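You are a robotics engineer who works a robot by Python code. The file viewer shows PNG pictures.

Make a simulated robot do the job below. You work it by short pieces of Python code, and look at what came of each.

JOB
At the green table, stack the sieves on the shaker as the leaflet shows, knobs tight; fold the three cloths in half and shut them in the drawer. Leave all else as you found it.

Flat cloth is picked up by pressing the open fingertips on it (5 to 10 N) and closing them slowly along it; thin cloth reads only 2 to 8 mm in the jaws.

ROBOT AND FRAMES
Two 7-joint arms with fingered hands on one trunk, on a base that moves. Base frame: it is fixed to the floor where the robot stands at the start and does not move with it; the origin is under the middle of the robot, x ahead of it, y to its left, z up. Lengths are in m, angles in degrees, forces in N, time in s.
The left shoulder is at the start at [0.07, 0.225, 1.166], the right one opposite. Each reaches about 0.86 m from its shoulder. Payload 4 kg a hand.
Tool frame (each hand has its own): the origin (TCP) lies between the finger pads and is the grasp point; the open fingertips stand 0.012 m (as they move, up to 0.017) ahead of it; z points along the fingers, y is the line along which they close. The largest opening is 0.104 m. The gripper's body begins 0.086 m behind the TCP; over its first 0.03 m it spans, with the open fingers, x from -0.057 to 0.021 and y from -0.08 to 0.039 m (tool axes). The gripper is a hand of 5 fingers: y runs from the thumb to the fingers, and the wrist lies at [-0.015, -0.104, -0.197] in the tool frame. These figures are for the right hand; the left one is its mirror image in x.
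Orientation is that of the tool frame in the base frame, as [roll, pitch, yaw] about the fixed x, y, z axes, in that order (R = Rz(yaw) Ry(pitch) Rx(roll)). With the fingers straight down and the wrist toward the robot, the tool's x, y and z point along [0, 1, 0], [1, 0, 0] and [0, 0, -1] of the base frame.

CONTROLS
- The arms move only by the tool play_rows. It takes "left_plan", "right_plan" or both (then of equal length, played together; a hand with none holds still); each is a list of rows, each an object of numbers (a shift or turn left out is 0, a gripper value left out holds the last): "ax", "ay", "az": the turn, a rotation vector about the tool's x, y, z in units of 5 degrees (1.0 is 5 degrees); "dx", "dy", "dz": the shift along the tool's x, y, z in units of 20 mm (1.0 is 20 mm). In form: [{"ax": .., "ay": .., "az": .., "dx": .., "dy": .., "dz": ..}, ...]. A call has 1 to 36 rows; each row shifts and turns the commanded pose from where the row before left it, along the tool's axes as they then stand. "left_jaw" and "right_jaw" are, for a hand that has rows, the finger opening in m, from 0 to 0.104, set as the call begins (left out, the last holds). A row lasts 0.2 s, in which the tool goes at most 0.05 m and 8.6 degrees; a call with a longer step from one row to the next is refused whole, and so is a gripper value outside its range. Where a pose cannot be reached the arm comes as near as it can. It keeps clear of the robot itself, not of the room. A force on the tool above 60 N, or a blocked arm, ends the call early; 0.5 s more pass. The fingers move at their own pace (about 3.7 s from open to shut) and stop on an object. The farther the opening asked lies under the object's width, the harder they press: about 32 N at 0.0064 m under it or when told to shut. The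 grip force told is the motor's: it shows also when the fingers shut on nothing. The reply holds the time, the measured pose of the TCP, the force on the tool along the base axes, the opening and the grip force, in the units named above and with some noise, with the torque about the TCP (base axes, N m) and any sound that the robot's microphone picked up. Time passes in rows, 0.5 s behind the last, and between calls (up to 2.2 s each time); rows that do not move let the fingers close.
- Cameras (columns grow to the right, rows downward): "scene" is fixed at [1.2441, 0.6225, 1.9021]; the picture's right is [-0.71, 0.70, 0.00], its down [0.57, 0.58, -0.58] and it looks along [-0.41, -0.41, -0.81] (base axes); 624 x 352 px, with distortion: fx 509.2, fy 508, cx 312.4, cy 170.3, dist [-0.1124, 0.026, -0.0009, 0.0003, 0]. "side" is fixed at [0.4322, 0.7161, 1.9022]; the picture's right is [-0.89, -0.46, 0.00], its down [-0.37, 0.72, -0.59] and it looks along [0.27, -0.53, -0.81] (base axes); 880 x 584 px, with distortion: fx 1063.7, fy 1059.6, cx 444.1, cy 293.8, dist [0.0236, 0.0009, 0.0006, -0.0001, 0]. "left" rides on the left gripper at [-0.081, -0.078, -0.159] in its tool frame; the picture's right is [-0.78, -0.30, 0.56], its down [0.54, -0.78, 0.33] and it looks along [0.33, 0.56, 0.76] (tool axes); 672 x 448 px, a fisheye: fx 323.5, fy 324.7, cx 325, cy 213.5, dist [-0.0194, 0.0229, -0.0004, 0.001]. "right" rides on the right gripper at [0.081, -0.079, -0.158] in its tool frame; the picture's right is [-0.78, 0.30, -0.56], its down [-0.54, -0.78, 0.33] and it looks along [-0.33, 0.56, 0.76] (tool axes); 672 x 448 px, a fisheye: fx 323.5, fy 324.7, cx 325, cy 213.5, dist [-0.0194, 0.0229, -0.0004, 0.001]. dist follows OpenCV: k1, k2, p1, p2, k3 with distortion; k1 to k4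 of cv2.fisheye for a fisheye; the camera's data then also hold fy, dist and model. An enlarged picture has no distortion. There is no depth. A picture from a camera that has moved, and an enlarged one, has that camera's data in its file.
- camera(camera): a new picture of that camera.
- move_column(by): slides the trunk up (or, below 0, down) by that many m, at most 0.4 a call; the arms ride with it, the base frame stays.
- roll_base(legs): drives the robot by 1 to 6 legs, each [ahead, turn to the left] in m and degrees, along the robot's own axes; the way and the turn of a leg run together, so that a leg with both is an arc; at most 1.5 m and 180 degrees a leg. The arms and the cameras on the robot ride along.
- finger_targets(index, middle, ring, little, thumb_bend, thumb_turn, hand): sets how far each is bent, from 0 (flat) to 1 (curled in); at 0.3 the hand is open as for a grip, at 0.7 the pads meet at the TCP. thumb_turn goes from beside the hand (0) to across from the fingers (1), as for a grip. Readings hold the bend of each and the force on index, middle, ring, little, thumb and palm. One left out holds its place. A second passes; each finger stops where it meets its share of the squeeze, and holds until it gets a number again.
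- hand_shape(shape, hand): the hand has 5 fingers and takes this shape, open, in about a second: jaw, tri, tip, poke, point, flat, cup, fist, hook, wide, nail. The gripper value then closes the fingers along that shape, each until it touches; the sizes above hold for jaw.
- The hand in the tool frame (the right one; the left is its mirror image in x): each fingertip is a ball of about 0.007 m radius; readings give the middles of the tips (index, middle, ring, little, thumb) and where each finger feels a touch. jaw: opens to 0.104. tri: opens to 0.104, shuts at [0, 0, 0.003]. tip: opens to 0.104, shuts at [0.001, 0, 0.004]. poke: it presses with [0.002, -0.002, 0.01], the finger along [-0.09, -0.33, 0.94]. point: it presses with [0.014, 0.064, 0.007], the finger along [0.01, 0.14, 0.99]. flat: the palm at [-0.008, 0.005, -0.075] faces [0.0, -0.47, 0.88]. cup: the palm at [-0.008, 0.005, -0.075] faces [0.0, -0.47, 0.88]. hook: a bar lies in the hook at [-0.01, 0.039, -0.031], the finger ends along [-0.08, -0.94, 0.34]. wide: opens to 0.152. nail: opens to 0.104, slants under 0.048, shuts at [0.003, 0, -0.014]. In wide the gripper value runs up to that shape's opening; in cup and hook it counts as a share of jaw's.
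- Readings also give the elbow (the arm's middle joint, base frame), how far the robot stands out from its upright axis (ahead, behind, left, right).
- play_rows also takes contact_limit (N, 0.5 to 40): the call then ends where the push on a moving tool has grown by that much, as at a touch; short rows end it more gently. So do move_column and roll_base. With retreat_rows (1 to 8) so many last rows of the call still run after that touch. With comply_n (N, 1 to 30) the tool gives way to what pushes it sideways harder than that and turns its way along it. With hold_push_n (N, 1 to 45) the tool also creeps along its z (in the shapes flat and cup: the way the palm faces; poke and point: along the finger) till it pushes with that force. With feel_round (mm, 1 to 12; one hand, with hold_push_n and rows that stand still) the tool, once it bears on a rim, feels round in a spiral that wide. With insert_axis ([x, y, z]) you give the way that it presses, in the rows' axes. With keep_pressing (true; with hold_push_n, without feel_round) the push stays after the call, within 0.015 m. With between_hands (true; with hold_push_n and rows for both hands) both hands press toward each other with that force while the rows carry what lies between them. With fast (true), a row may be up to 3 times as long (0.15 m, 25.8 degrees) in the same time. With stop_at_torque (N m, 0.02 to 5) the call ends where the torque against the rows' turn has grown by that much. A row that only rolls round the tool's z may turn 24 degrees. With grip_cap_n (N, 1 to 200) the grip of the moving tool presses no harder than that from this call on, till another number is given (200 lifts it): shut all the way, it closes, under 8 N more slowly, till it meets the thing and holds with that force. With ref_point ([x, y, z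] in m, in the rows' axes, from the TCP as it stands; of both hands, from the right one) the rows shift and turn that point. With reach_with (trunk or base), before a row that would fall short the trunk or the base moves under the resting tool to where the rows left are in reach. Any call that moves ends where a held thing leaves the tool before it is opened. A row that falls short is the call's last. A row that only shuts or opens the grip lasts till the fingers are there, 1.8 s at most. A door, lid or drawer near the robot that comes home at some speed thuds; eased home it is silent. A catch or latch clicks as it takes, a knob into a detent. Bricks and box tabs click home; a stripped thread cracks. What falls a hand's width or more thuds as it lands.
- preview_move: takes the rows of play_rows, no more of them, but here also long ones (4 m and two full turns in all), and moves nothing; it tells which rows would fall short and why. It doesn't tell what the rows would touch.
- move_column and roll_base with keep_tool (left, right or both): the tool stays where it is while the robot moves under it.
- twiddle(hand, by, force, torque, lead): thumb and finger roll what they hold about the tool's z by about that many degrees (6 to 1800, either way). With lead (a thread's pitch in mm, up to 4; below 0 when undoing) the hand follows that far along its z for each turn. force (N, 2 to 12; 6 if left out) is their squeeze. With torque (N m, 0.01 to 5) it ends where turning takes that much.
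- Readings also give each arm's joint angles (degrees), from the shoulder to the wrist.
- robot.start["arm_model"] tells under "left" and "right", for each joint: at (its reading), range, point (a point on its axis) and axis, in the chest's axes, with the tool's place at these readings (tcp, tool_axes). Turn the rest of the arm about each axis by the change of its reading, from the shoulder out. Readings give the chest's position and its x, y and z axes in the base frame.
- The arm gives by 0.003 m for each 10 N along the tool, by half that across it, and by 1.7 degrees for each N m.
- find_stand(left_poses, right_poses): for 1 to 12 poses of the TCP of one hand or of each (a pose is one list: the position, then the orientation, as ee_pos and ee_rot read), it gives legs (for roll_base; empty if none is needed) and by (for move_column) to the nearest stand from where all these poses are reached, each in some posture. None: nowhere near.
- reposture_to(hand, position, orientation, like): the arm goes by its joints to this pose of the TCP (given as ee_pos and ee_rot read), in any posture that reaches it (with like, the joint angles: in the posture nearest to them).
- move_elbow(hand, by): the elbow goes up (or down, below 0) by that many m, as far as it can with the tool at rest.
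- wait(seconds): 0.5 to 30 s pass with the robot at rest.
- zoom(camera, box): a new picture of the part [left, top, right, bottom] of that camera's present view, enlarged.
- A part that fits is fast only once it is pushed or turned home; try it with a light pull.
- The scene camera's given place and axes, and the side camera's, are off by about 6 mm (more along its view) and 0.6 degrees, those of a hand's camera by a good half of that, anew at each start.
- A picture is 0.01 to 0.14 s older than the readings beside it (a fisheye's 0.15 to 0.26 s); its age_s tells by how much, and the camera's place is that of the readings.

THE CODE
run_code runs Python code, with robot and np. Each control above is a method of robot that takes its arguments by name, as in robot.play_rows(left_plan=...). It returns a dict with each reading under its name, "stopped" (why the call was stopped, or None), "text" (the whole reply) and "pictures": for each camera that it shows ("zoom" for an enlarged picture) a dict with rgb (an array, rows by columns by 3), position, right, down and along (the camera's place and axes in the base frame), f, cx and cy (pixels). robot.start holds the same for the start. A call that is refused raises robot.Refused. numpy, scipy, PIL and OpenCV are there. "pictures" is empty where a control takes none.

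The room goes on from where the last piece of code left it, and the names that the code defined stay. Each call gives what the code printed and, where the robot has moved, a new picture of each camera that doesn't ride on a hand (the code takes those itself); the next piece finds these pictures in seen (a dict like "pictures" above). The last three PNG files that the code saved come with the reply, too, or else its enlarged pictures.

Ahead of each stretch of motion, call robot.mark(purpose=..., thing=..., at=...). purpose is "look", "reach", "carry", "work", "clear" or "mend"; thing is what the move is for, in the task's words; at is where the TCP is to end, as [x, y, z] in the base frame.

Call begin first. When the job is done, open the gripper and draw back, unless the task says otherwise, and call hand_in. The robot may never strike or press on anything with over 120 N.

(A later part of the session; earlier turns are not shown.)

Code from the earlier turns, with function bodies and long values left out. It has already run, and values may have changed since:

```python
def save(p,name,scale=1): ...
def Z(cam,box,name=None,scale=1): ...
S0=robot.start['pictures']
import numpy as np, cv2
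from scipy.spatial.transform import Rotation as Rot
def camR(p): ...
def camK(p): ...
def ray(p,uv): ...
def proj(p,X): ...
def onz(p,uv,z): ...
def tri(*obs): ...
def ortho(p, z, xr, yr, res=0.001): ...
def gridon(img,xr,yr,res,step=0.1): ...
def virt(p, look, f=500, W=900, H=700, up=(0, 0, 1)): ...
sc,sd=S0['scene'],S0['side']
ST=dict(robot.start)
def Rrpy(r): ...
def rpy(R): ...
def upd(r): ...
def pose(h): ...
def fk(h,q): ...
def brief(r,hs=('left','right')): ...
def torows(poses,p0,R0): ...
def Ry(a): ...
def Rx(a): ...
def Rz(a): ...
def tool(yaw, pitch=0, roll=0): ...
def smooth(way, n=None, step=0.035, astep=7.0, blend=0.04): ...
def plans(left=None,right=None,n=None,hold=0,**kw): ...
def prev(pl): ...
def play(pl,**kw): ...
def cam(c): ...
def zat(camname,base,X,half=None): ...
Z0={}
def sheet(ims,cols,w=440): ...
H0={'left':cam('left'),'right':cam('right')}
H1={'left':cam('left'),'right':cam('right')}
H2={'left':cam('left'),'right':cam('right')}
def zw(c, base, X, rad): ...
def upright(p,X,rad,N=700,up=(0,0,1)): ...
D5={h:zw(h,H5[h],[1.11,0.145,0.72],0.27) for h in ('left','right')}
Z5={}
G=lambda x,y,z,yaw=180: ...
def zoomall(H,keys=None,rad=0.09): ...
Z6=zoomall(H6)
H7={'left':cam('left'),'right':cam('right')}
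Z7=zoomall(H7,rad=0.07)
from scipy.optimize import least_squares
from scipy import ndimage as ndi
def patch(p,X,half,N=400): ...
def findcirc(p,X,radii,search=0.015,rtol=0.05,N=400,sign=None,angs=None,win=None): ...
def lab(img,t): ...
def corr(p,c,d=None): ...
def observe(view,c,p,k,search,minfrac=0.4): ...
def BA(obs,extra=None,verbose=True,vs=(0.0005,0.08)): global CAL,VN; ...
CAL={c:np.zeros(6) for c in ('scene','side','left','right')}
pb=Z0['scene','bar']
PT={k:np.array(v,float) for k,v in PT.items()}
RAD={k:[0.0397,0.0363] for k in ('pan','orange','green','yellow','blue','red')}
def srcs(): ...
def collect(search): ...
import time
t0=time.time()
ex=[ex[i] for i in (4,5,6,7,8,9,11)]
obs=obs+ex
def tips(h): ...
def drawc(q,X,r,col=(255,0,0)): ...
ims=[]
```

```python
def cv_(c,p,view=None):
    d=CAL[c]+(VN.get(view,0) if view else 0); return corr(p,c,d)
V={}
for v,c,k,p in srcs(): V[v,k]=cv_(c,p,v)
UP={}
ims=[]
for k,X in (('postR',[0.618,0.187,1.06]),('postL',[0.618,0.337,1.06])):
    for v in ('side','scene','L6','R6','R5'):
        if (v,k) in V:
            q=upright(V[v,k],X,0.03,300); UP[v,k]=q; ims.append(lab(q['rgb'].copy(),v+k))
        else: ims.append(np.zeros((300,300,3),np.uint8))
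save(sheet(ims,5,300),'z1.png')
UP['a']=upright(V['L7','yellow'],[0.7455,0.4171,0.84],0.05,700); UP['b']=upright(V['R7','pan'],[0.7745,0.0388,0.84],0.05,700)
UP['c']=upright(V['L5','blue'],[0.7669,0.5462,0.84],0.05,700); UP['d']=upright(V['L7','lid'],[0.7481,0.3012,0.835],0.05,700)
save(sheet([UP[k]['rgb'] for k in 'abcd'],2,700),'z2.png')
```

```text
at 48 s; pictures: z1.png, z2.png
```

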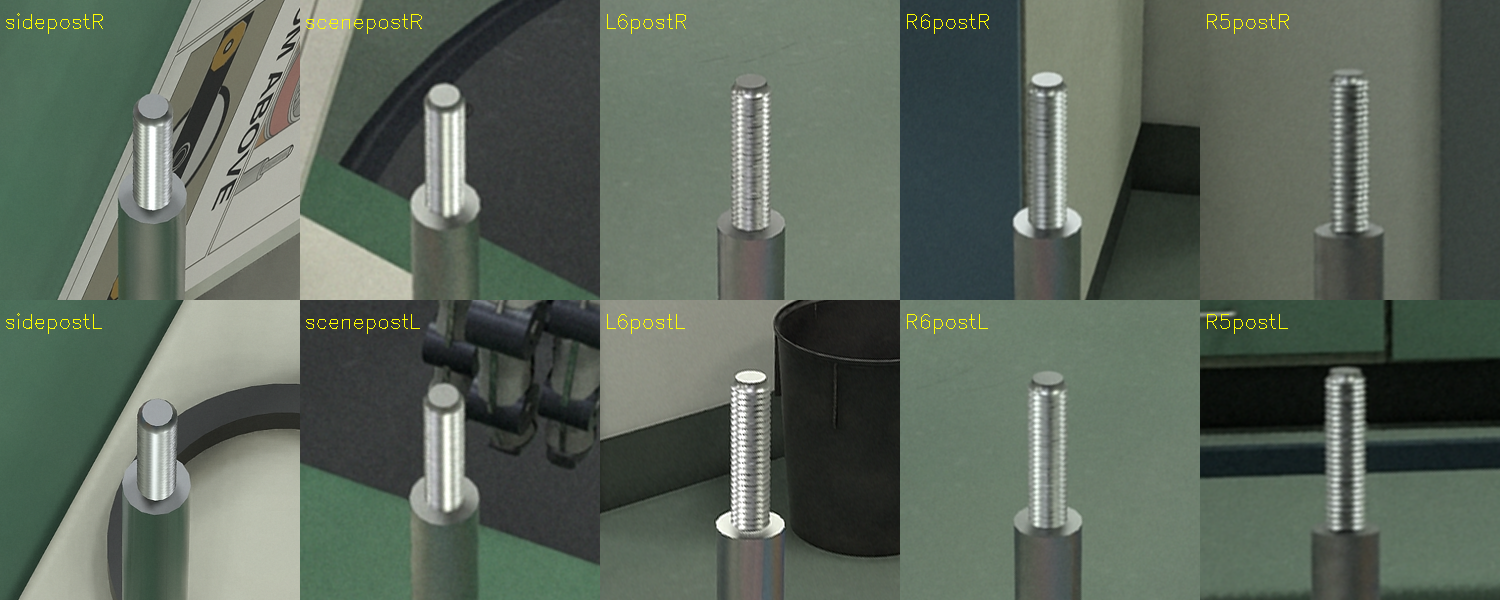

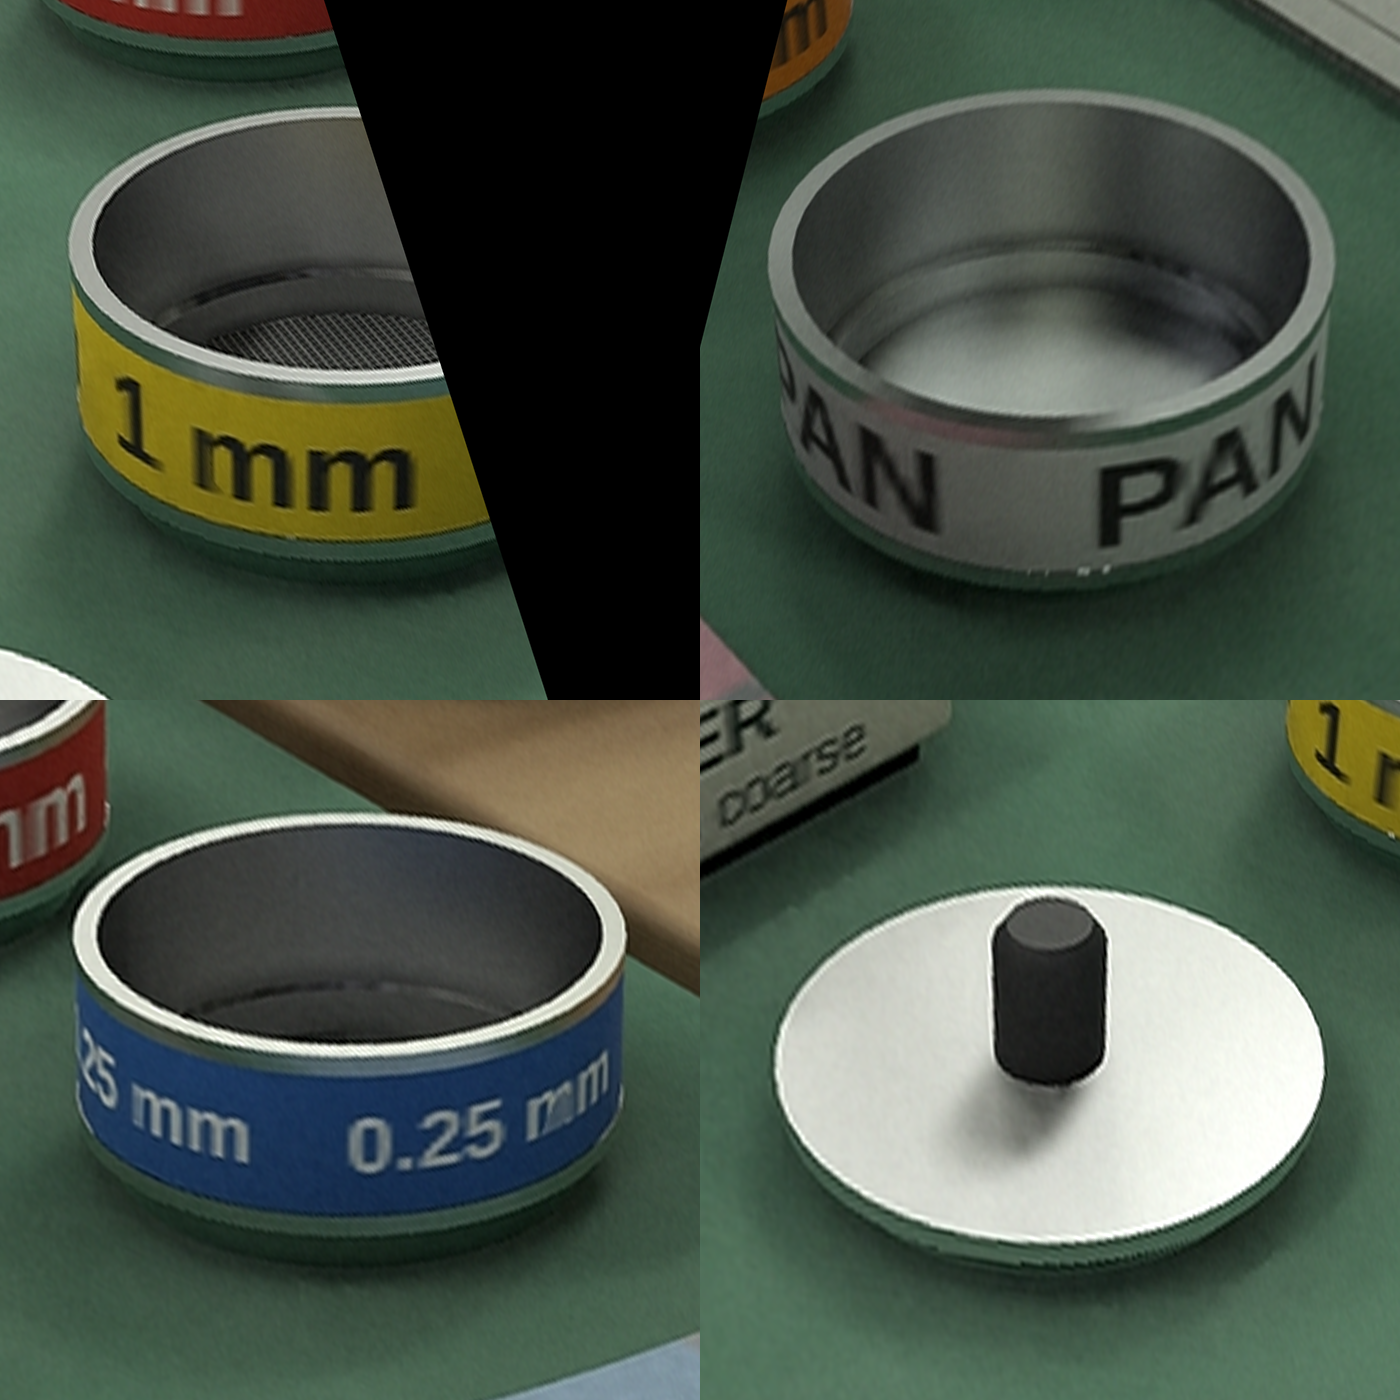

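```python
vl=('side','scene','L6','R6','R5')
tp={'postR':[(153,106),(445,95),(751,80),(1047,78),(1348,73)],'postL':[(157,412),(444,395),(751,377),(1047,378),(1345,371)]}
sh={'postR':[(152,197),(445.5,205),(751,222),(1047.5,220),(1349,230)],'postL':[(156,487),(445,501),(751,523),(1048,520),(1345,532)]}
for k in tp:
    for nm,D in (('tip',tp),('sh',sh)):
        X,e=tri(*[(UP[v,k],(u[0]%300,u[1]%300)) for v,u in zip(vl,D[k])]); print(k,nm,X,np.round(np.array(e)*1000,1)); PT[k+nm]=X
def zcyl(p,uv,C,r):
    d=ray(p,uv); o=p['position']; a=d[0]**2+d[1]**2; w=o[:2]-np.array(C[:2]); b=w@d[:2]; c=w@w-r*r
    t=(-b-np.sqrt(max(0,b*b-a*c)))/a; return (o+t*d)[2]
for nm,uv,r in (('top',(350,357),.0395),('body bottom',(350,535),.0395),('skirt bottom',(350,562),.035)): print('blue',nm,zcyl(UP['c'],uv,PT['blue'],r))
for nm,uv,r in (('top',(350,383),.0395),('body bottom',(350,560),.0395),('skirt bottom',(350,582),.035)): print('yel',nm,zcyl(UP['a'],uv,PT['yellow'],r))
for nm,uv,r in (('top',(350,542),.04),('bottom',(350,562),.04),('skirt',(350,570),.035),('peg',(350,252),.0062),('pegfoot',(350,385),.008)): print('lid',nm,zcyl(UP['d'],uv,PT['lid'],r))
# cloth corners -> table height
def corner(p,X,half=0.02):
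    img,ok,res,s=patch(p,X,half,300); return img
ims=[]
for X,k in (([0.838,0.028,0.822],'pan'),([0.846,0.276,0.822],'lid')):
    for v,p in (('side',corr(sd,'side')),('scene',corr(sc,'scene')),('L7',cv_('left',H7['left'],'L7')),('R7',cv_('right',H7['right'],'R7')),('L5',cv_('left',D5['left'],'L5'))):
        im=corner(p,X); cv2.drawMarker(im,(150,150),(255,255,0),0,300,1); ims.append(lab(im,v))
save(sheet(ims,5,300),'z1.png')
UP['e']=upright(V['R7','ring'],PT['ring'],0.06,700); UP['f']=upright(V['R7','knobB'],PT['knobB'],0.025,700)
UP['g']=upright(V['R5','bar'],PT['barC'],0.1,700); UP['h']=upright(V['R7','postL'],[0.618,0.337,1.06],0.025,700)
save(sheet([UP[k]['rgb'] for k in 'efgh'],2,700),'z2.png')
```

```text
postR tip [0.6179 0.1866 1.0757] [0.5 0.7 0.6 0.3 0.1]
postR sh [0.618  0.1867 1.0433] [0.6 0.7 0.5 0.4 0.2]
postL tip [0.6177 0.3362 1.076 ] [0.8 0.6 1.  0.3 0.2]
postL sh [0.6176 0.3365 1.0433] [0.7 0.7 0.9 0.3 0.5]
blue top 0.8590843399962775
blue body bottom 0.8315388682934786
blue skirt bottom 0.8247971778265053
yel top 0.8592572106768235
yel body bottom 0.8314442276664965
yel skirt bottom 0.8245802025275808
lid top 0.8360039224272267
lid bottom 0.8323350446743991
lid skirt 0.8258267474251547
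lid peg 0.8575512183049121
lid pegfoot 0.8353439760102398
at 48 s; pictures: z1.png, z2.png
```

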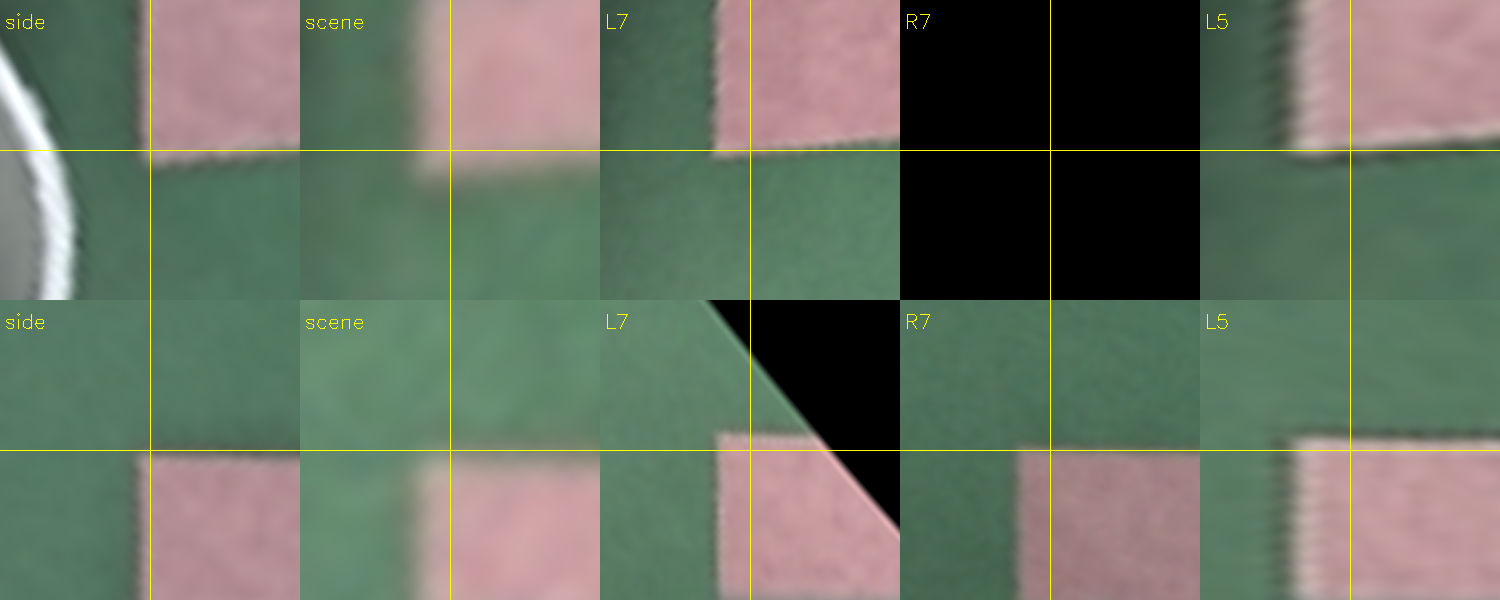

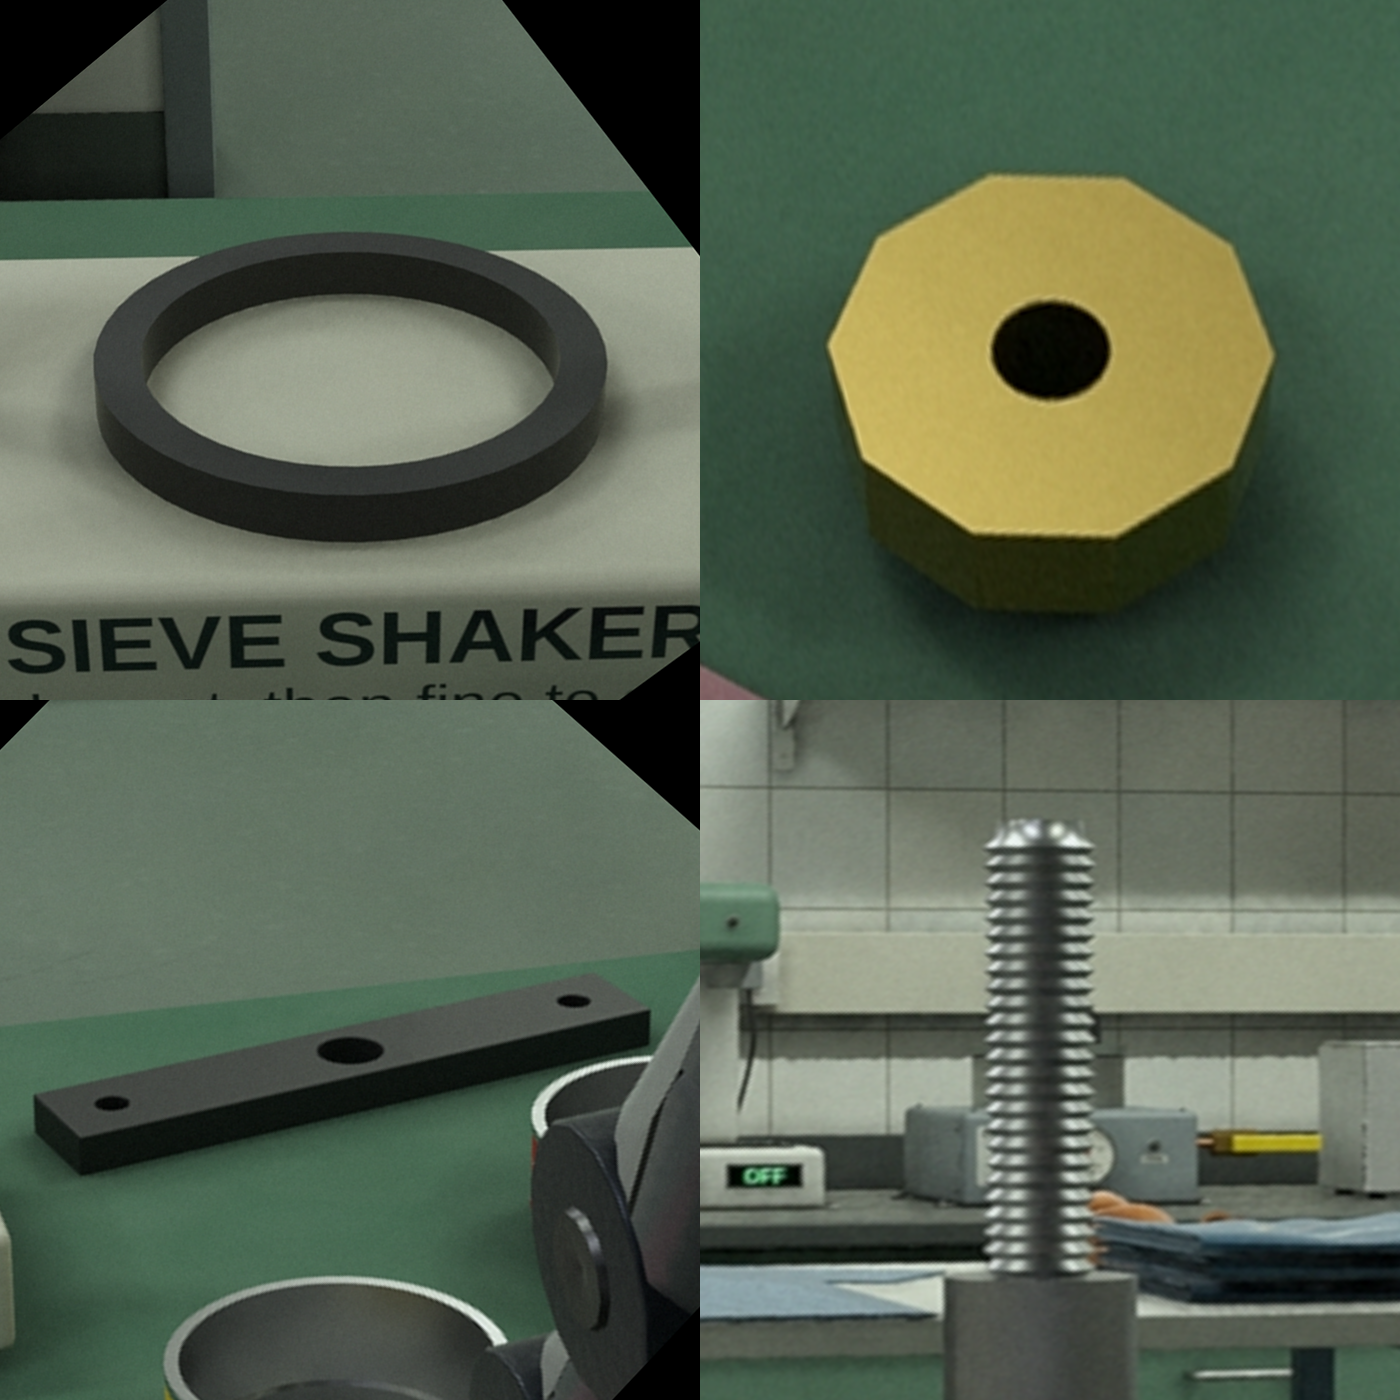

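```python
RDN=tool(180)
TZ=0.823; CEN=np.array([0.618,0.2616])
def at(k,z): return np.array([PT[k][0],PT[k][1],z])
def C_(z,dx=0,dy=0): return np.array([CEN[0]+dx,CEN[1]+dy,z])
def pv(h,way):
    r=robot.preview_move(**{h+'_plan':torows(way,*pose(h))}); print(h,[l for l in r['text'].split('\n') if 'fingertips' not in l])
pv('left',[(p,RDN) for p in [at('pan',.89),at('pan',.848),at('pan',.92),C_(.92,.12),C_(.92),C_(.889),C_(.94),C_(.95,.13),at('green',.90),at('green',.848),at('green',.92),C_(.98,.12),C_(.945),C_(1.0,.13),at('orange',.848),C_(1.04,.12),C_(1.0),at('knobA',.83),at('postRtip',1.09)]])
pv('right',[(p,RDN) for p in [at('blue',.89),at('blue',.848),at('blue',.92),C_(.95,.12),C_(.95),C_(.917),C_(.97,.13),at('yellow',.848),C_(1.0,.12),C_(.973),at('red',.848),C_(1.06,.12),C_(1.03),at('lid',.85),C_(1.08)]]+[(at('barC',.835),tool(193)),(C_(1.1),RDN),(at('knobB',.83),RDN),(at('postLtip',1.09),RDN)])
```

```text
left ['every row is in reach']
Traceback (most recent call last):
  File "code27", line 8, in <module>
    pv('right',[(p,RDN) for p in [at('blue',.89),at('blue',.848),at('blue',.92),C_(.95,.12),C_(.95),C_(.917),C_(.97,.13),at('yellow',.848),C_(1.0,.12),C_(.973),at('red',.848),C_(1.06,.12),C_(1.03),at('lid',.85),C_(1.08)]]+[(at('barC',.835),tool(193)),(C_(1.1),RDN),(at('knobB',.83),RDN),(at('postLtip',1.09),RDN)])
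    ~~^^^^^^^^^^^^^^^^^^^^^^^^^^^^^^^^^^^^^^^^^^^^^^^^^^^^^^^^^^^^^^^^^^^^^^^^^^^^^^^^^^^^^^^^^^^^^^^^^^^^^^^^^^^^^^^^^^^^^^^^^^^^^^^^^^^^^^^^^^^^^^^^^^^^^^^^^^^^^^^^^^^^^^^^^^^^^^^^^^^^^^^^^^^^^^^^^^^^^^^^^^^^^^^^^^^^^^^^^^^^^^^^^^^^^^^^^^^^^^^^^^^^^^^^^^^^^^^^^^^^^^^^^^^^^^^^^^^^^^^^^^^^^^^^^^^^^^^^^^^^^^^^^^^^
  File "code27", line 6, in pv
    r=robot.preview_move(**{h+'_plan':torows(way,*pose(h))}); print(h,[l for l in r['text'].split('\n') if 'fingertips' not in l])
Refused: row 19 goes too far
at 48 s; pictures: scene, side
```

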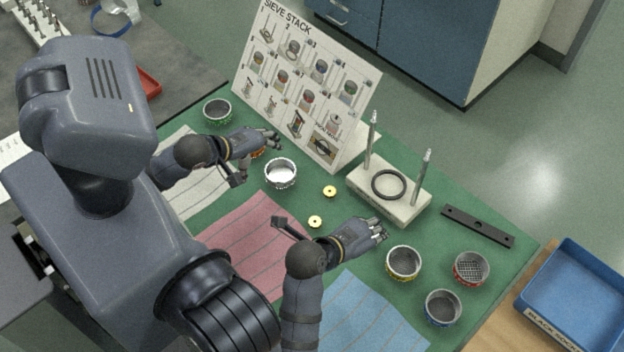

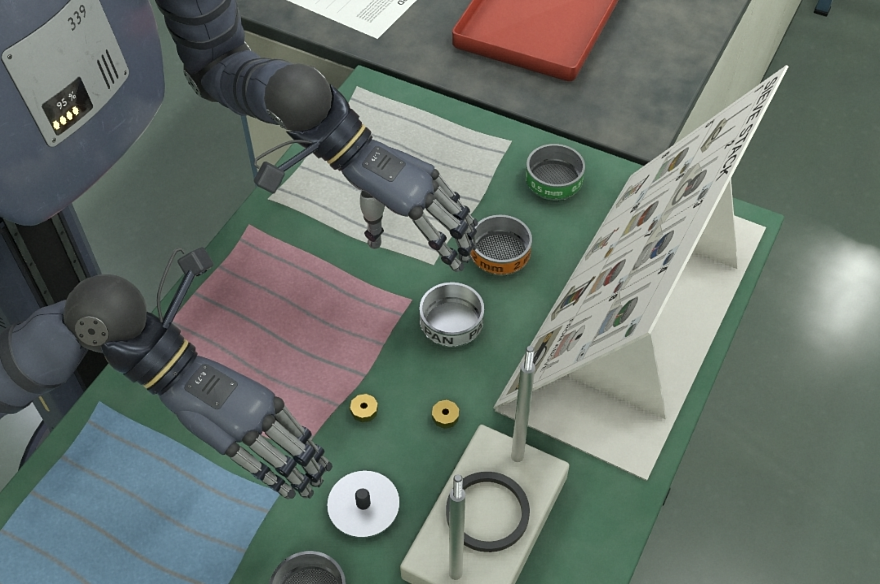

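```python
pv('right',[(p,RDN) for p in [at('blue',.89),at('blue',.848),C_(.95,.12),C_(.917),at('red',.848),C_(1.06,.12),C_(1.03),C_(1.08)]]+[(at('barC',.835),tool(193)),(C_(1.1),RDN),(at('postLtip',1.09),RDN)])
GZ=0.849
def gp(h,k,z): return at(k,z)+[0,0.001 if h=='left' else -0.001,0]
robot.mark(purpose='reach',thing='pan and blue sieve',at=gp('left','pan',GZ).tolist())
for h in ('left','right'):
    r=upd(robot.hand_shape(shape='tri',hand=h)); print(h,r[h+'_fingertips'],r[h+'_width'],r[h+'_bend'])
pl=plans(left=[(gp('left','pan',.90),RDN),(gp('left','pan',GZ),RDN)],right=[(gp('right','blue',.915),RDN),(gp('right','blue',GZ),RDN)],blend=0.02,step=0.03)
r=play(pl,left_jaw=0.102,right_jaw=0.098)
for h in ('left','right'): print(r[h+'_fingertips'])
H8={'left':cam('left'),'right':cam('right')}
save(np.hstack([H8['left']['rgb'],H8['right']['rgb']]),'z1.png')
```

```text
right ['every row is in reach']
left [[-0.008, 0.0577, 0.0031], [0.0094, 0.0587, 0.0037], [0.0252, -0.0076, -0.053], [0.0363, -0.0093, -0.0572], [0.0004, -0.0596, 0.0015]] 0.1021 [0.31, 0.3, 0.94, 0.93, 0.3, 0.97]
right [[0.008, 0.0576, 0.0032], [-0.0098, 0.0589, 0.0046], [-0.0241, -0.0073, -0.0533], [-0.0369, -0.0087, -0.0568], [0.0005, -0.0595, 0.0021]] 0.1021 [0.31, 0.3, 0.94, 0.93, 0.3, 0.97]
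t 52.0 stopped None base [1.2314, 0.176, 178.9] chest [1.2348, 0.1746, 1.2556]
  left [0.7745, 0.0403, 0.8483] [179.9, 0.0, -90.1] F [0.1, -1.0, 2.3] T [-0.09, -0.05, 0.05] w 0.0945 g 0.1 tri ff [0.0, 0.0, 0.1, 0.1, 0.0, 0.1] q [1.5, 12.7, -22.6, 119.1, -3.9, -81.9, 26.8] el [1.1341, -0.114, 0.933]
  right [0.7668, 0.546, 0.8488] [179.9, 0.1, -89.9] F [-0.4, -1.4, 0.4] T [0.22, -0.09, -0.03] w 0.0972 g 0.0 tri ff [0.0, 0.1, 0.0, 0.0, 0.1, 0.1] q [-5.1, 41.2, -0.5, 110.7, 32.9, -64.0, 14.3] el [1.174, 0.618, 1.006]
  > left joints allow a turn about the tool's z of: [240.0, -50.0]
  > right joints allow a turn about the tool's z of: [230.0, -200.0]
[[-0.0092, 0.0573, 0.0035], [0.0089, 0.0578, 0.0041], [0.0258, -0.0075, -0.0543], [0.0359, -0.0085, -0.0604], [-0.0002, -0.0592, 0.0025]]
[[0.009, 0.0543, 0.0044], [-0.0097, 0.0561, 0.0048], [-0.0253, -0.0079, -0.056], [-0.0364, -0.0082, -0.062], [0.0009, -0.0571, 0.0021]]
at 52 s; pictures: scene, side, z1.png
```

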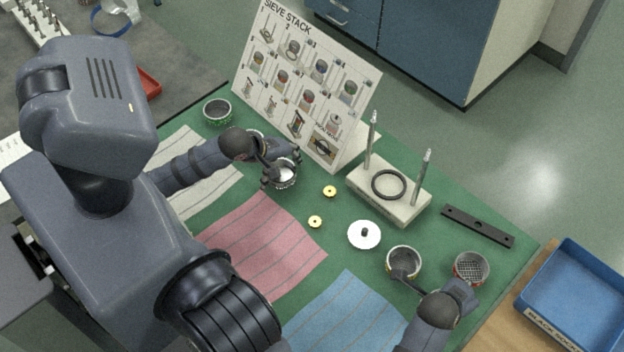

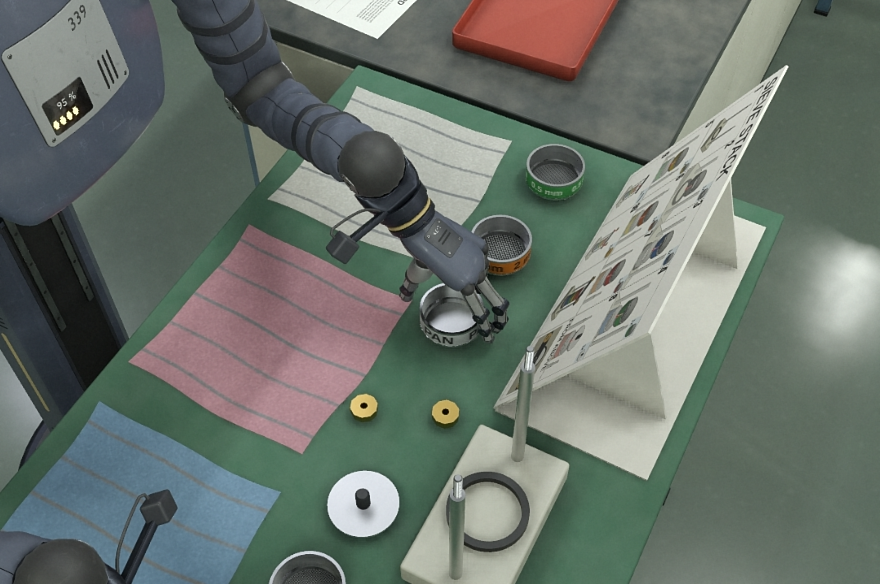

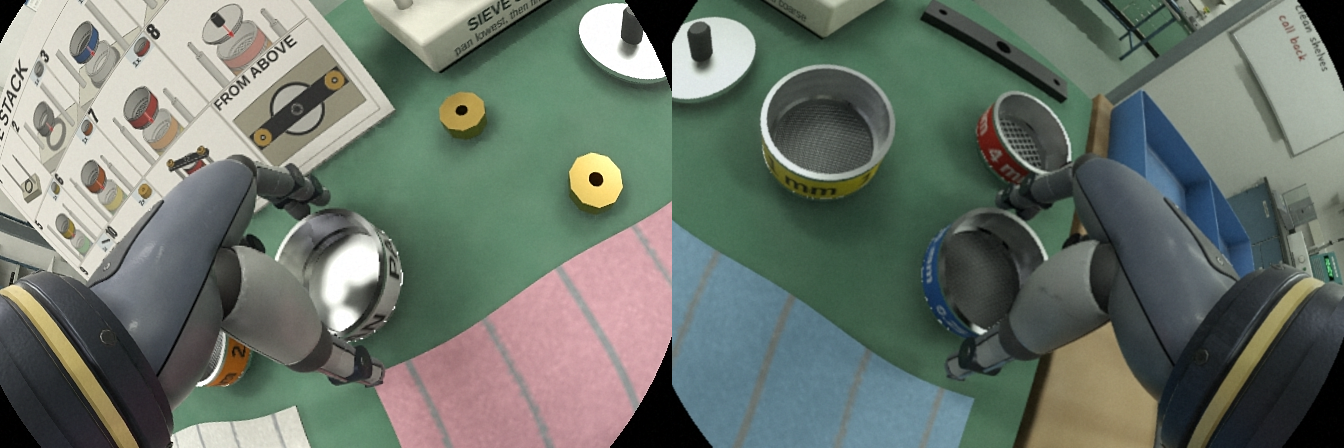

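```python
def addview(name,h,keys,base=None,minfrac=0.45):
    base=base or cam(h); out=[]
    for k in keys:
        X=PT[k]; uv=proj(base,X)
        if not(5<uv[0]<667 and 5<uv[1]<443): continue
        p=zw(h,base,X,max(RAD[k][0]*1.7,0.03))
        if p is None: continue
        o=observe(name,h,p,k,0.004,minfrac)
        if o: out.append(o); print(name,k,((o['X']-PT[k])*1000).round(1),(o['r']*1000).round(1),round(o['frac'],2))
    return out
obs=[o for o in obs if not(o['view']=='R7' and o['k']=='barB')]
n8=addview('L8','left',['pan','knobA','knobB','lid'],H8['left'])+addview('R8','right',['blue','yellow','red','lid','barA','barB','barC'],H8['right'])
obs+=n8; BA(obs)
robot.mark(purpose='reach',thing='pan and blue sieve',at=ST['left_ee_pos'])
r=play(dict(left_plan=[dict(dx=0)]*2,right_plan=[dict(dx=0)]*2),left_jaw=0.06,right_jaw=0.06,grip_cap_n=15)
for h in ('left','right'): print(r[h+'_fingertips'])
```

```text
L8 pan [-0.4  1.1  0. ] [38.5 35.3] 0.59
L8 knobA [ 0.4 -0.4  0. ] [4.2] 1.0
L8 knobB [-0.8 -0.9  0. ] [4.2] 1.0
L8 lid [ 0. -2.  0.] [38.7] 0.78
R8 blue [-0.3 -0.   0. ] [38.7 35.4] 0.56
R8 yellow [-0.4  1.4  0. ] [38.7 35.4] 0.98
R8 red [1.2 0.  0. ] [38.8 35.4] 0.86
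R8 lid [-0.7  2.4  0. ] [38.8] 1.0
R8 barA [1.6 1.4 0. ] [4.7] 0.68
R8 barB [ 2.2 -0.   0. ] [4.8] 0.62
R8 barC [1.9 0.7 0. ] [9.4] 0.78
scene [-5.8  1.1  4.2] [-0.09  0.4  -0.42] sd [2.  2.4 2. ] [0.11 0.08 0.08]
side [ 0.8 -2.2  5.9] [ 0.25 -0.26 -0.05] sd [3.4 2.9 2.1] [0.13 0.15 0.1 ]
left [-1.4  1.3  6.4] [ 0.29 -0.01 -0.1 ] sd [1.  0.9 1.3] [0.07 0.08 0.08]
right [-0.1  3.7  3.7] [ 0.67 -0.26  0.07] sd [1.2 0.9 1.1] [0.07 0.07 0.08]
barA [0.5483 0.4065 0.8313] sd [0.7 0.6 1.7] n 7
barB [0.5147 0.5527 0.8314] sd [0.9 0.7 1.7] n 6
barC [0.5316 0.4796 0.8313] sd [0.8 0.6 1.7] n 6
blue [0.7674 0.5472 0.8552] sd [0.7 0.7 1.6] n 4
green [ 0.7593 -0.2372  0.855 ] sd [0.8 0.7 1.7] n 4
knobA [0.7208 0.1602 0.8341] sd [0.5 0.5 1.6] n 10
knobB [0.8084 0.1963 0.8342] sd [0.6 0.5 1.5] n 10
lid [0.7485 0.3017 0.8312] sd [0.6 0.5 1.6] n 12
orange [ 0.7693 -0.088   0.855 ] sd [0.6 0.6 1.6] n 5
pan [0.7749 0.0388 0.855 ] sd [0.6 0.5 1.6] n 9
red [0.6473 0.5371 0.8553] sd [0.8 0.6 1.7] n 4
ring [0.6183 0.2621 0.8681] sd [0.6 0.5 1.6] n 10
yellow [0.7459 0.4178 0.8553] sd [0.6 0.6 1.6] n 9
median err mm 0.08274871361436348 bad []
t 58.1 stopped None base [1.2314, 0.176, 178.9] chest [1.2348, 0.1745, 1.2556]
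  left [0.7745, 0.0403, 0.8484] [179.9, 0.0, -90.1] F [0.1, -0.9, 2.3] T [-0.1, -0.05, 0.05] w 0.069 g 15.3 tri ff [7.8, 6.7, 0.1, 0.1, 14.3, 0.0] q [1.5, 12.6, -22.6, 119.1, -3.9, -81.9, 26.8] el [1.1341, -0.114, 0.933]
  right [0.7668, 0.5458, 0.8486] [-180.0, 0.1, -89.9] F [-0.4, -1.5, 0.5] T [0.21, -0.09, -0.02] w 0.076 g 15.1 tri ff [5.2, 6.8, 0.0, 0.1, 11.9, 0.0] q [-5.1, 41.2, -0.5, 110.7, 32.9, -64.1, 14.3] el [1.174, 0.618, 1.006]
  > left_mean force: [0.11, -0.92, 2.27]
  > left_touch: [[-0.0076, 0.0387, 0.0049], [0.008, 0.0394, 0.0043], -, -, [0.001, -0.0354, 0.0033]]
  > right_mean force: [-0.3, -1.54, 0.5]
  > right_touch: [[0.0077, 0.0392, 0.0039], [-0.0084, 0.0384, 0.0041], -, -, [-0.0017, -0.0381, 0.0041]]
  > left joints allow a turn about the tool's z of: [240.0, -50.0]
  > right joints allow a turn about the tool's z of: [230.0, -200.0]
[[-0.0093, 0.0437, 0.0033], [0.0092, 0.0456, 0.0041], [0.0238, -0.0071, -0.0621], [0.0372, -0.008, -0.0678], [0.0002, -0.0411, 0.003]]
[[0.0084, 0.0441, 0.0045], [-0.0094, 0.0444, 0.0044], [-0.0237, -0.0067, -0.0617], [-0.036, -0.0068, -0.0677], [0.0008, -0.0428, 0.0041]]
at 58 s; pictures: scene, side, 172_zoom.png, 173_zoom.png, 174_zoom.png
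```

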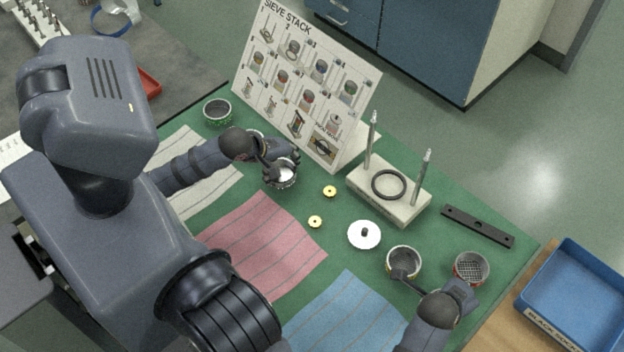

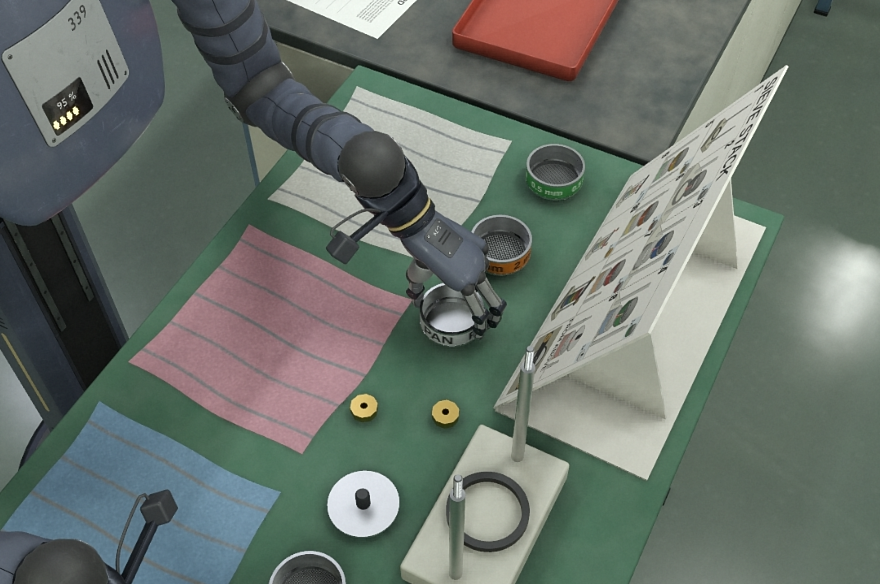

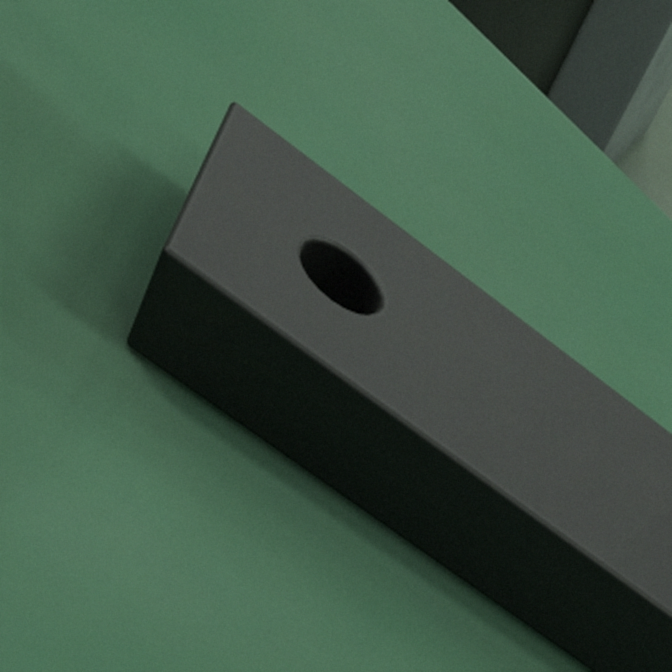

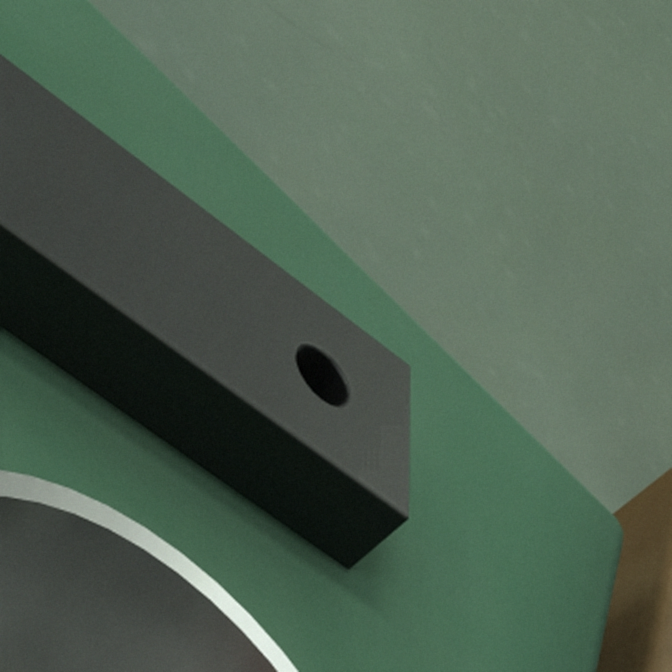

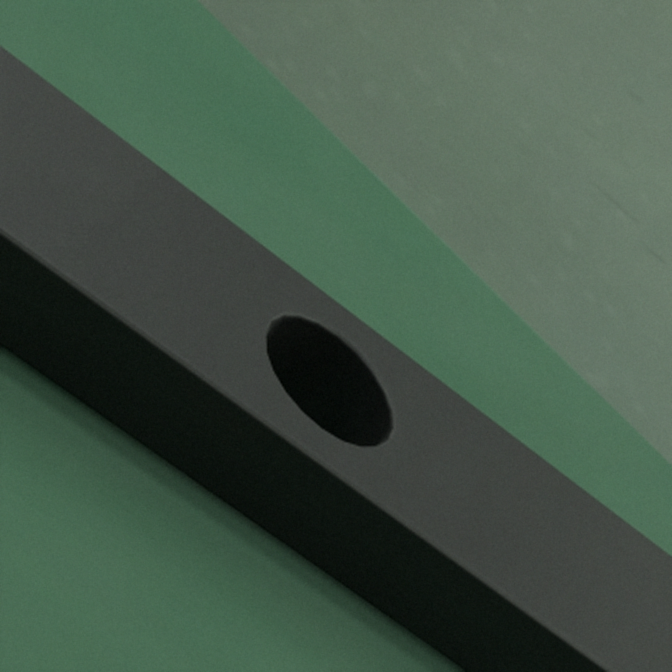

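```python
extra=lambda X,C: np.array([(X['pan'][2]-0.8583)/0.0006])
BA(obs,extra,vs=(0.0007,0.12))
open('lib5.py','w').write('''
def edgepts(p,C,n,radii,win,N=150):
    n=np.array(n)/np.linalg.norm(n); a=np.cross([0,1,0],n); a/=np.linalg.norm(a); b=np.cross(n,a)
    T=np.linspace(0,2*np.pi,N,endpoint=False); U=np.outer(np.cos(T),a)+np.outer(np.sin(T),b)
    if '_g' not in p: p['_g']=np.stack([ndi.gaussian_filter(np.sqrt(p['rgb'][...,c].astype(float)+8),1.0) for c in range(3)],-1)
    g=p['_g']; H,W=g.shape[:2]; out=[]
    for ri,r in enumerate(radii):
        o=np.linspace(-win,win,41)
        P=C+U[:,None,:]*(r+o)[None,:,None]; uv=proj(p,P.reshape(-1,3)).reshape(N,len(o),2)
        I=np.stack([ndi.map_coordinates(g[...,c],[uv[...,1],uv[...,0]],order=1) for c in range(3)],-1)
        px=np.linalg.norm(uv[:,-1]-uv[:,0],axis=1)/(len(o)-1)
        I=ndi.gaussian_filter1d(I,1.5,axis=1,mode='nearest')
        G=np.linalg.norm(np.gradient(I,axis=1),axis=2)/px[:,None]; j=G.argmax(1)
        for i in range(N):
            u=uv[i,j[i]]
            if 1<j[i]<len(o)-2 and G[i,j[i]]>0.15 and 3<u[0]<W-4 and 3<u[1]<H-4: out.append((u[0],u[1],ri))
    return np.array(out).reshape(-1,3)
def fit3d(views,C,radii,n=(0,0,1),tilt=True,wins=(0.0014,0.001,0.0007),slack=0.0,fixz=None):
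    C=np.array(C,float); v=np.r_[C,n[0]/n[2],n[1]/n[2],np.zeros(2*len(views))]; radii=np.array(radii)
    for win in wins:
        nn=np.r_[v[3:5],1.]
        E=[edgepts(p,v[:3]+np.r_[v[5+2*i:7+2*i],0],nn,radii,win) for i,p in enumerate(views)]
        D=[np.atleast_2d(ray(p,e[:,:2])) if len(e) else np.zeros((0,3)) for p,e in zip(views,E)]
        def res(v):
            nn=np.r_[v[3:5],1.]; out=[]
            for i,(p,e,d) in enumerate(zip(views,E,D)):
                c=v[:3]+np.r_[v[5+2*i:7+2*i],0]
                t=((c-p['position'])@nn)/(d@nn); X=p['position']+d*t[:,None]
                out.append(np.linalg.norm(X-c,axis=1)-radii[e[:,2].astype(int)])
            return out
        def f(v):
            e=np.concatenate(res(v))/0.00012; e=np.sign(e)*np.sqrt(np.log1p(e*e))
            return np.r_[e*0.4,v[3:5]/(0.1 if tilt else 1e-5),v[5:]/max(slack,1e-6),[] if fixz is None else [(v[2]-fixz)/1e-5]]
        v=least_squares(f,v,x_scale=0.001).x
    vis=[]; fr=[]
    for p,e,r in zip(views,E,res(v)):
        q=upright(p,v[:3],radii.max()*1.5,400); good=np.abs(r)<0.00025; fr.append(round(good.sum()/150/len(radii),2))
        if good.any():
            for u in np.atleast_2d(proj(q,p['position']+np.atleast_2d(ray(p,e[good,:2]))))[::2]: cv2.circle(q['rgb'],(int(round(u[0])),int(round(u[1]))),1,(255,0,0),-1)
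        vis.append(q['rgb'])
    return dict(C=v[:3],tilt=np.degrees(v[3:5]),frac=fr,vis=vis,off=v[5:].reshape(-1,2))
BASE={'side':sd,'scene':sc}
def look(c,X,rad,base=None):
    base=base or BASE.get(c) or cam(c)
    p=zw(c,corr(base,c),X,rad)
    return None if p is None else corr(p,c)
''')
exec(open('lib5.py').read())
RS=[0.0394,0.0361]
for k,vs_ in (('pan',('side','scene','L7')),('orange',('side','scene','L6'))):
    V={}
    for v,c,kk,p in srcs(): V[v,kk]=cv_(c,p,v)
    for v in vs_: 
        o=findcirc(V[v,k],PT[k],RS,search=0.003); print(k,v,o['r'])
CEN=PT['ring'][:2].copy(); RINGZ=PT['ring'][2]
off=pose('left')[0]-PT['pan']; print('TCP - rim',off)
zseat=RINGZ+0.028+off[2]
hov=C_(zseat+0.012,off[0],off[1]); print(hov)
robot.mark(purpose='carry',thing='pan',at=hov.tolist())
p0=pose('left')[0]
pl=plans(left=[([p0[0],p0[1],0.915],RDN),([0.74,CEN[1],0.925],RDN),([hov[0],hov[1],0.92],RDN),(hov,RDN)],blend=0.05)
r=play(pl)
```

```text
scene [-5.1 -0.3  1.9] [-0.06  0.37 -0.41] sd [2.2 2.5 1.7] [0.11 0.09 0.09]
side [ 0.4 -3.9  3.3] [ 0.25 -0.22 -0.06] sd [3.4 3.  1.8] [0.13 0.16 0.1 ]
left [-3.3 -0.3  4.6] [ 0.27 -0.01 -0.08] sd [0.9 0.8 0.9] [0.09 0.1  0.1 ]
right [1.7 2.  2. ] [ 0.66 -0.27  0.07] sd [0.9 0.9 0.8] [0.09 0.09 0.1 ]
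barA [0.5481 0.4063 0.8342] sd [0.9 0.7 0.9] n 7
barB [0.5145 0.5526 0.8343] sd [1.1 0.9 1.1] n 6
barC [0.5313 0.4794 0.8343] sd [1.  0.8 1. ] n 6
blue [0.7671 0.547  0.8581] sd [0.9 0.8 1. ] n 4
green [ 0.7588 -0.2375  0.858 ] sd [0.9 0.9 0.8] n 4
knobA [0.7205 0.1601 0.8371] sd [0.7 0.6 0.6] n 10
knobB [0.8081 0.1961 0.8371] sd [0.7 0.7 0.6] n 10
lid [0.7482 0.3016 0.8341] sd [0.7 0.7 0.7] n 12
orange [ 0.7689 -0.0883  0.858 ] sd [0.8 0.7 0.7] n 5
pan [0.7746 0.0386 0.858 ] sd [0.7 0.7 0.6] n 9
red [0.6471 0.5369 0.8583] sd [0.9 0.8 1. ] n 4
ring [0.6179 0.262  0.871 ] sd [0.7 0.7 0.7] n 10
yellow [0.7456 0.4177 0.8582] sd [0.8 0.7 0.8] n 9
median err mm 0.06592991315864313 bad []
pan side [0.0391 0.0358]
pan scene [0.0393 0.0357]
pan L7 [0.0391 0.0358]
orange side [0.0391 0.0358]
orange scene [0.0393 0.0356]
orange L6 [0.0392 0.0358]
TCP - rim [-0.0001  0.0017 -0.0096]
[0.6179 0.2637 0.9015]
t 61.2 stopped None base [1.2314, 0.176, 178.9] chest [1.2347, 0.1745, 1.2549]
  left [0.6173, 0.2633, 0.9018] [-180.0, -0.2, -90.1] F [0.3, -0.3, 0.7] T [-0.1, -0.1, 0.01] w 0.0688 g 15.0 tri ff [7.8, 6.7, 0.0, 0.0, 14.3, 0.1] q [56.8, -1.7, -67.8, 67.9, 17.8, -78.3, 63.3] el [0.882, -0.017, 1.081]
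  > left_touch: [[-0.0074, 0.0388, 0.0039], [0.0078, 0.0399, 0.0046], -, -, [0.0007, -0.0362, 0.0028]]
  > right_touch: [[0.0076, 0.0392, 0.004], [-0.0083, 0.0401, 0.0042], -, -, [-0.0008, -0.0379, 0.0047]]
  > left joints allow a turn about the tool's z of: [100.0, -40.0]
at 61 s; pictures: scene, side
```

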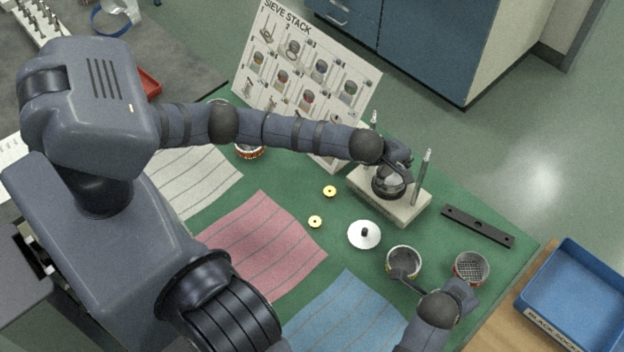

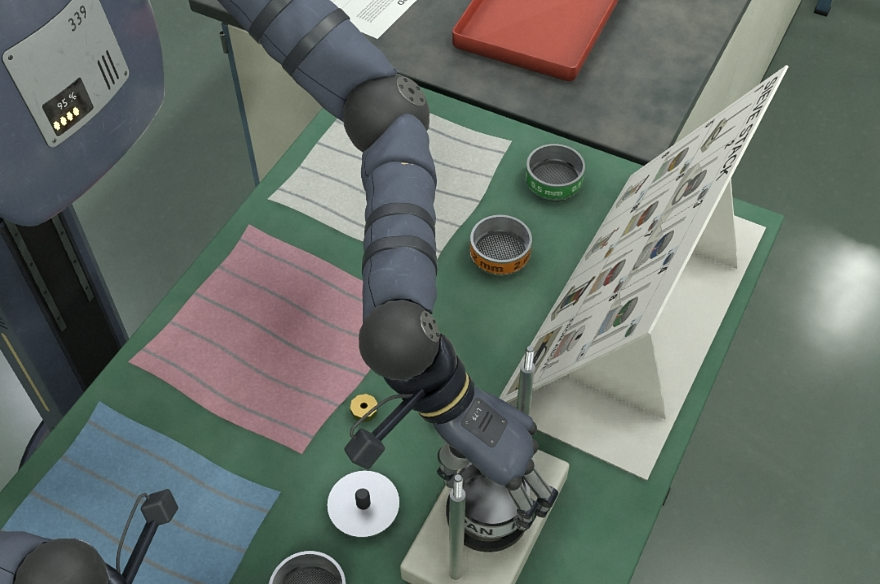

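```python
RS=[0.03915,0.0358]
def held(h,off,radii=RS,cams=None,show=True,search=0.005):
    X=pose(h)[0]-off; vs=[]; cs=[]
    for c in cams or (h,'side','scene'):
        p=look(c,X,radii[0]*1.6)
        o=findcirc(p,X,radii,search=search,rtol=0.02,N=300)
        if o is None: continue
        print(c,((o['X']-X)*1000).round(1),(o['r']*1000).round(1),round(o['frac'],2))
        vs.append(p); cs.append((o['frac'],o['X']))
    X0=cs[0][1]
    o=fit3d(vs,X0,radii,slack=0.0003)
    print('centre',o['C'],'tilt',o['tilt'].round(2),'frac',o['frac'],'view offs',(o['off']*1000).round(1).tolist(),'vs CEN mm',((o['C'][:2]-CEN)*1000).round(1))
    if show: save(sheet(o['vis'],3,450),'z1.png')
    return o
o=held('left',off)
```

```text
left [-0.4  0.1  0. ] [38.8 35.5] 0.58
side [-1.  -1.8  0. ] [39.  35.8] 0.39
scene [-0.8 -2.1  0. ] [39.  35.9] 0.47
centre [0.6165 0.2602 0.9109] tilt [-0.16 -0.69] frac [np.float64(0.59), np.float64(0.43), np.float64(0.5)] view offs [[0.2, 1.0], [-0.2, -0.6], [-0.1, -0.4]] vs CEN mm [-1.4 -1.8]
at 61 s; pictures: z1.png
```

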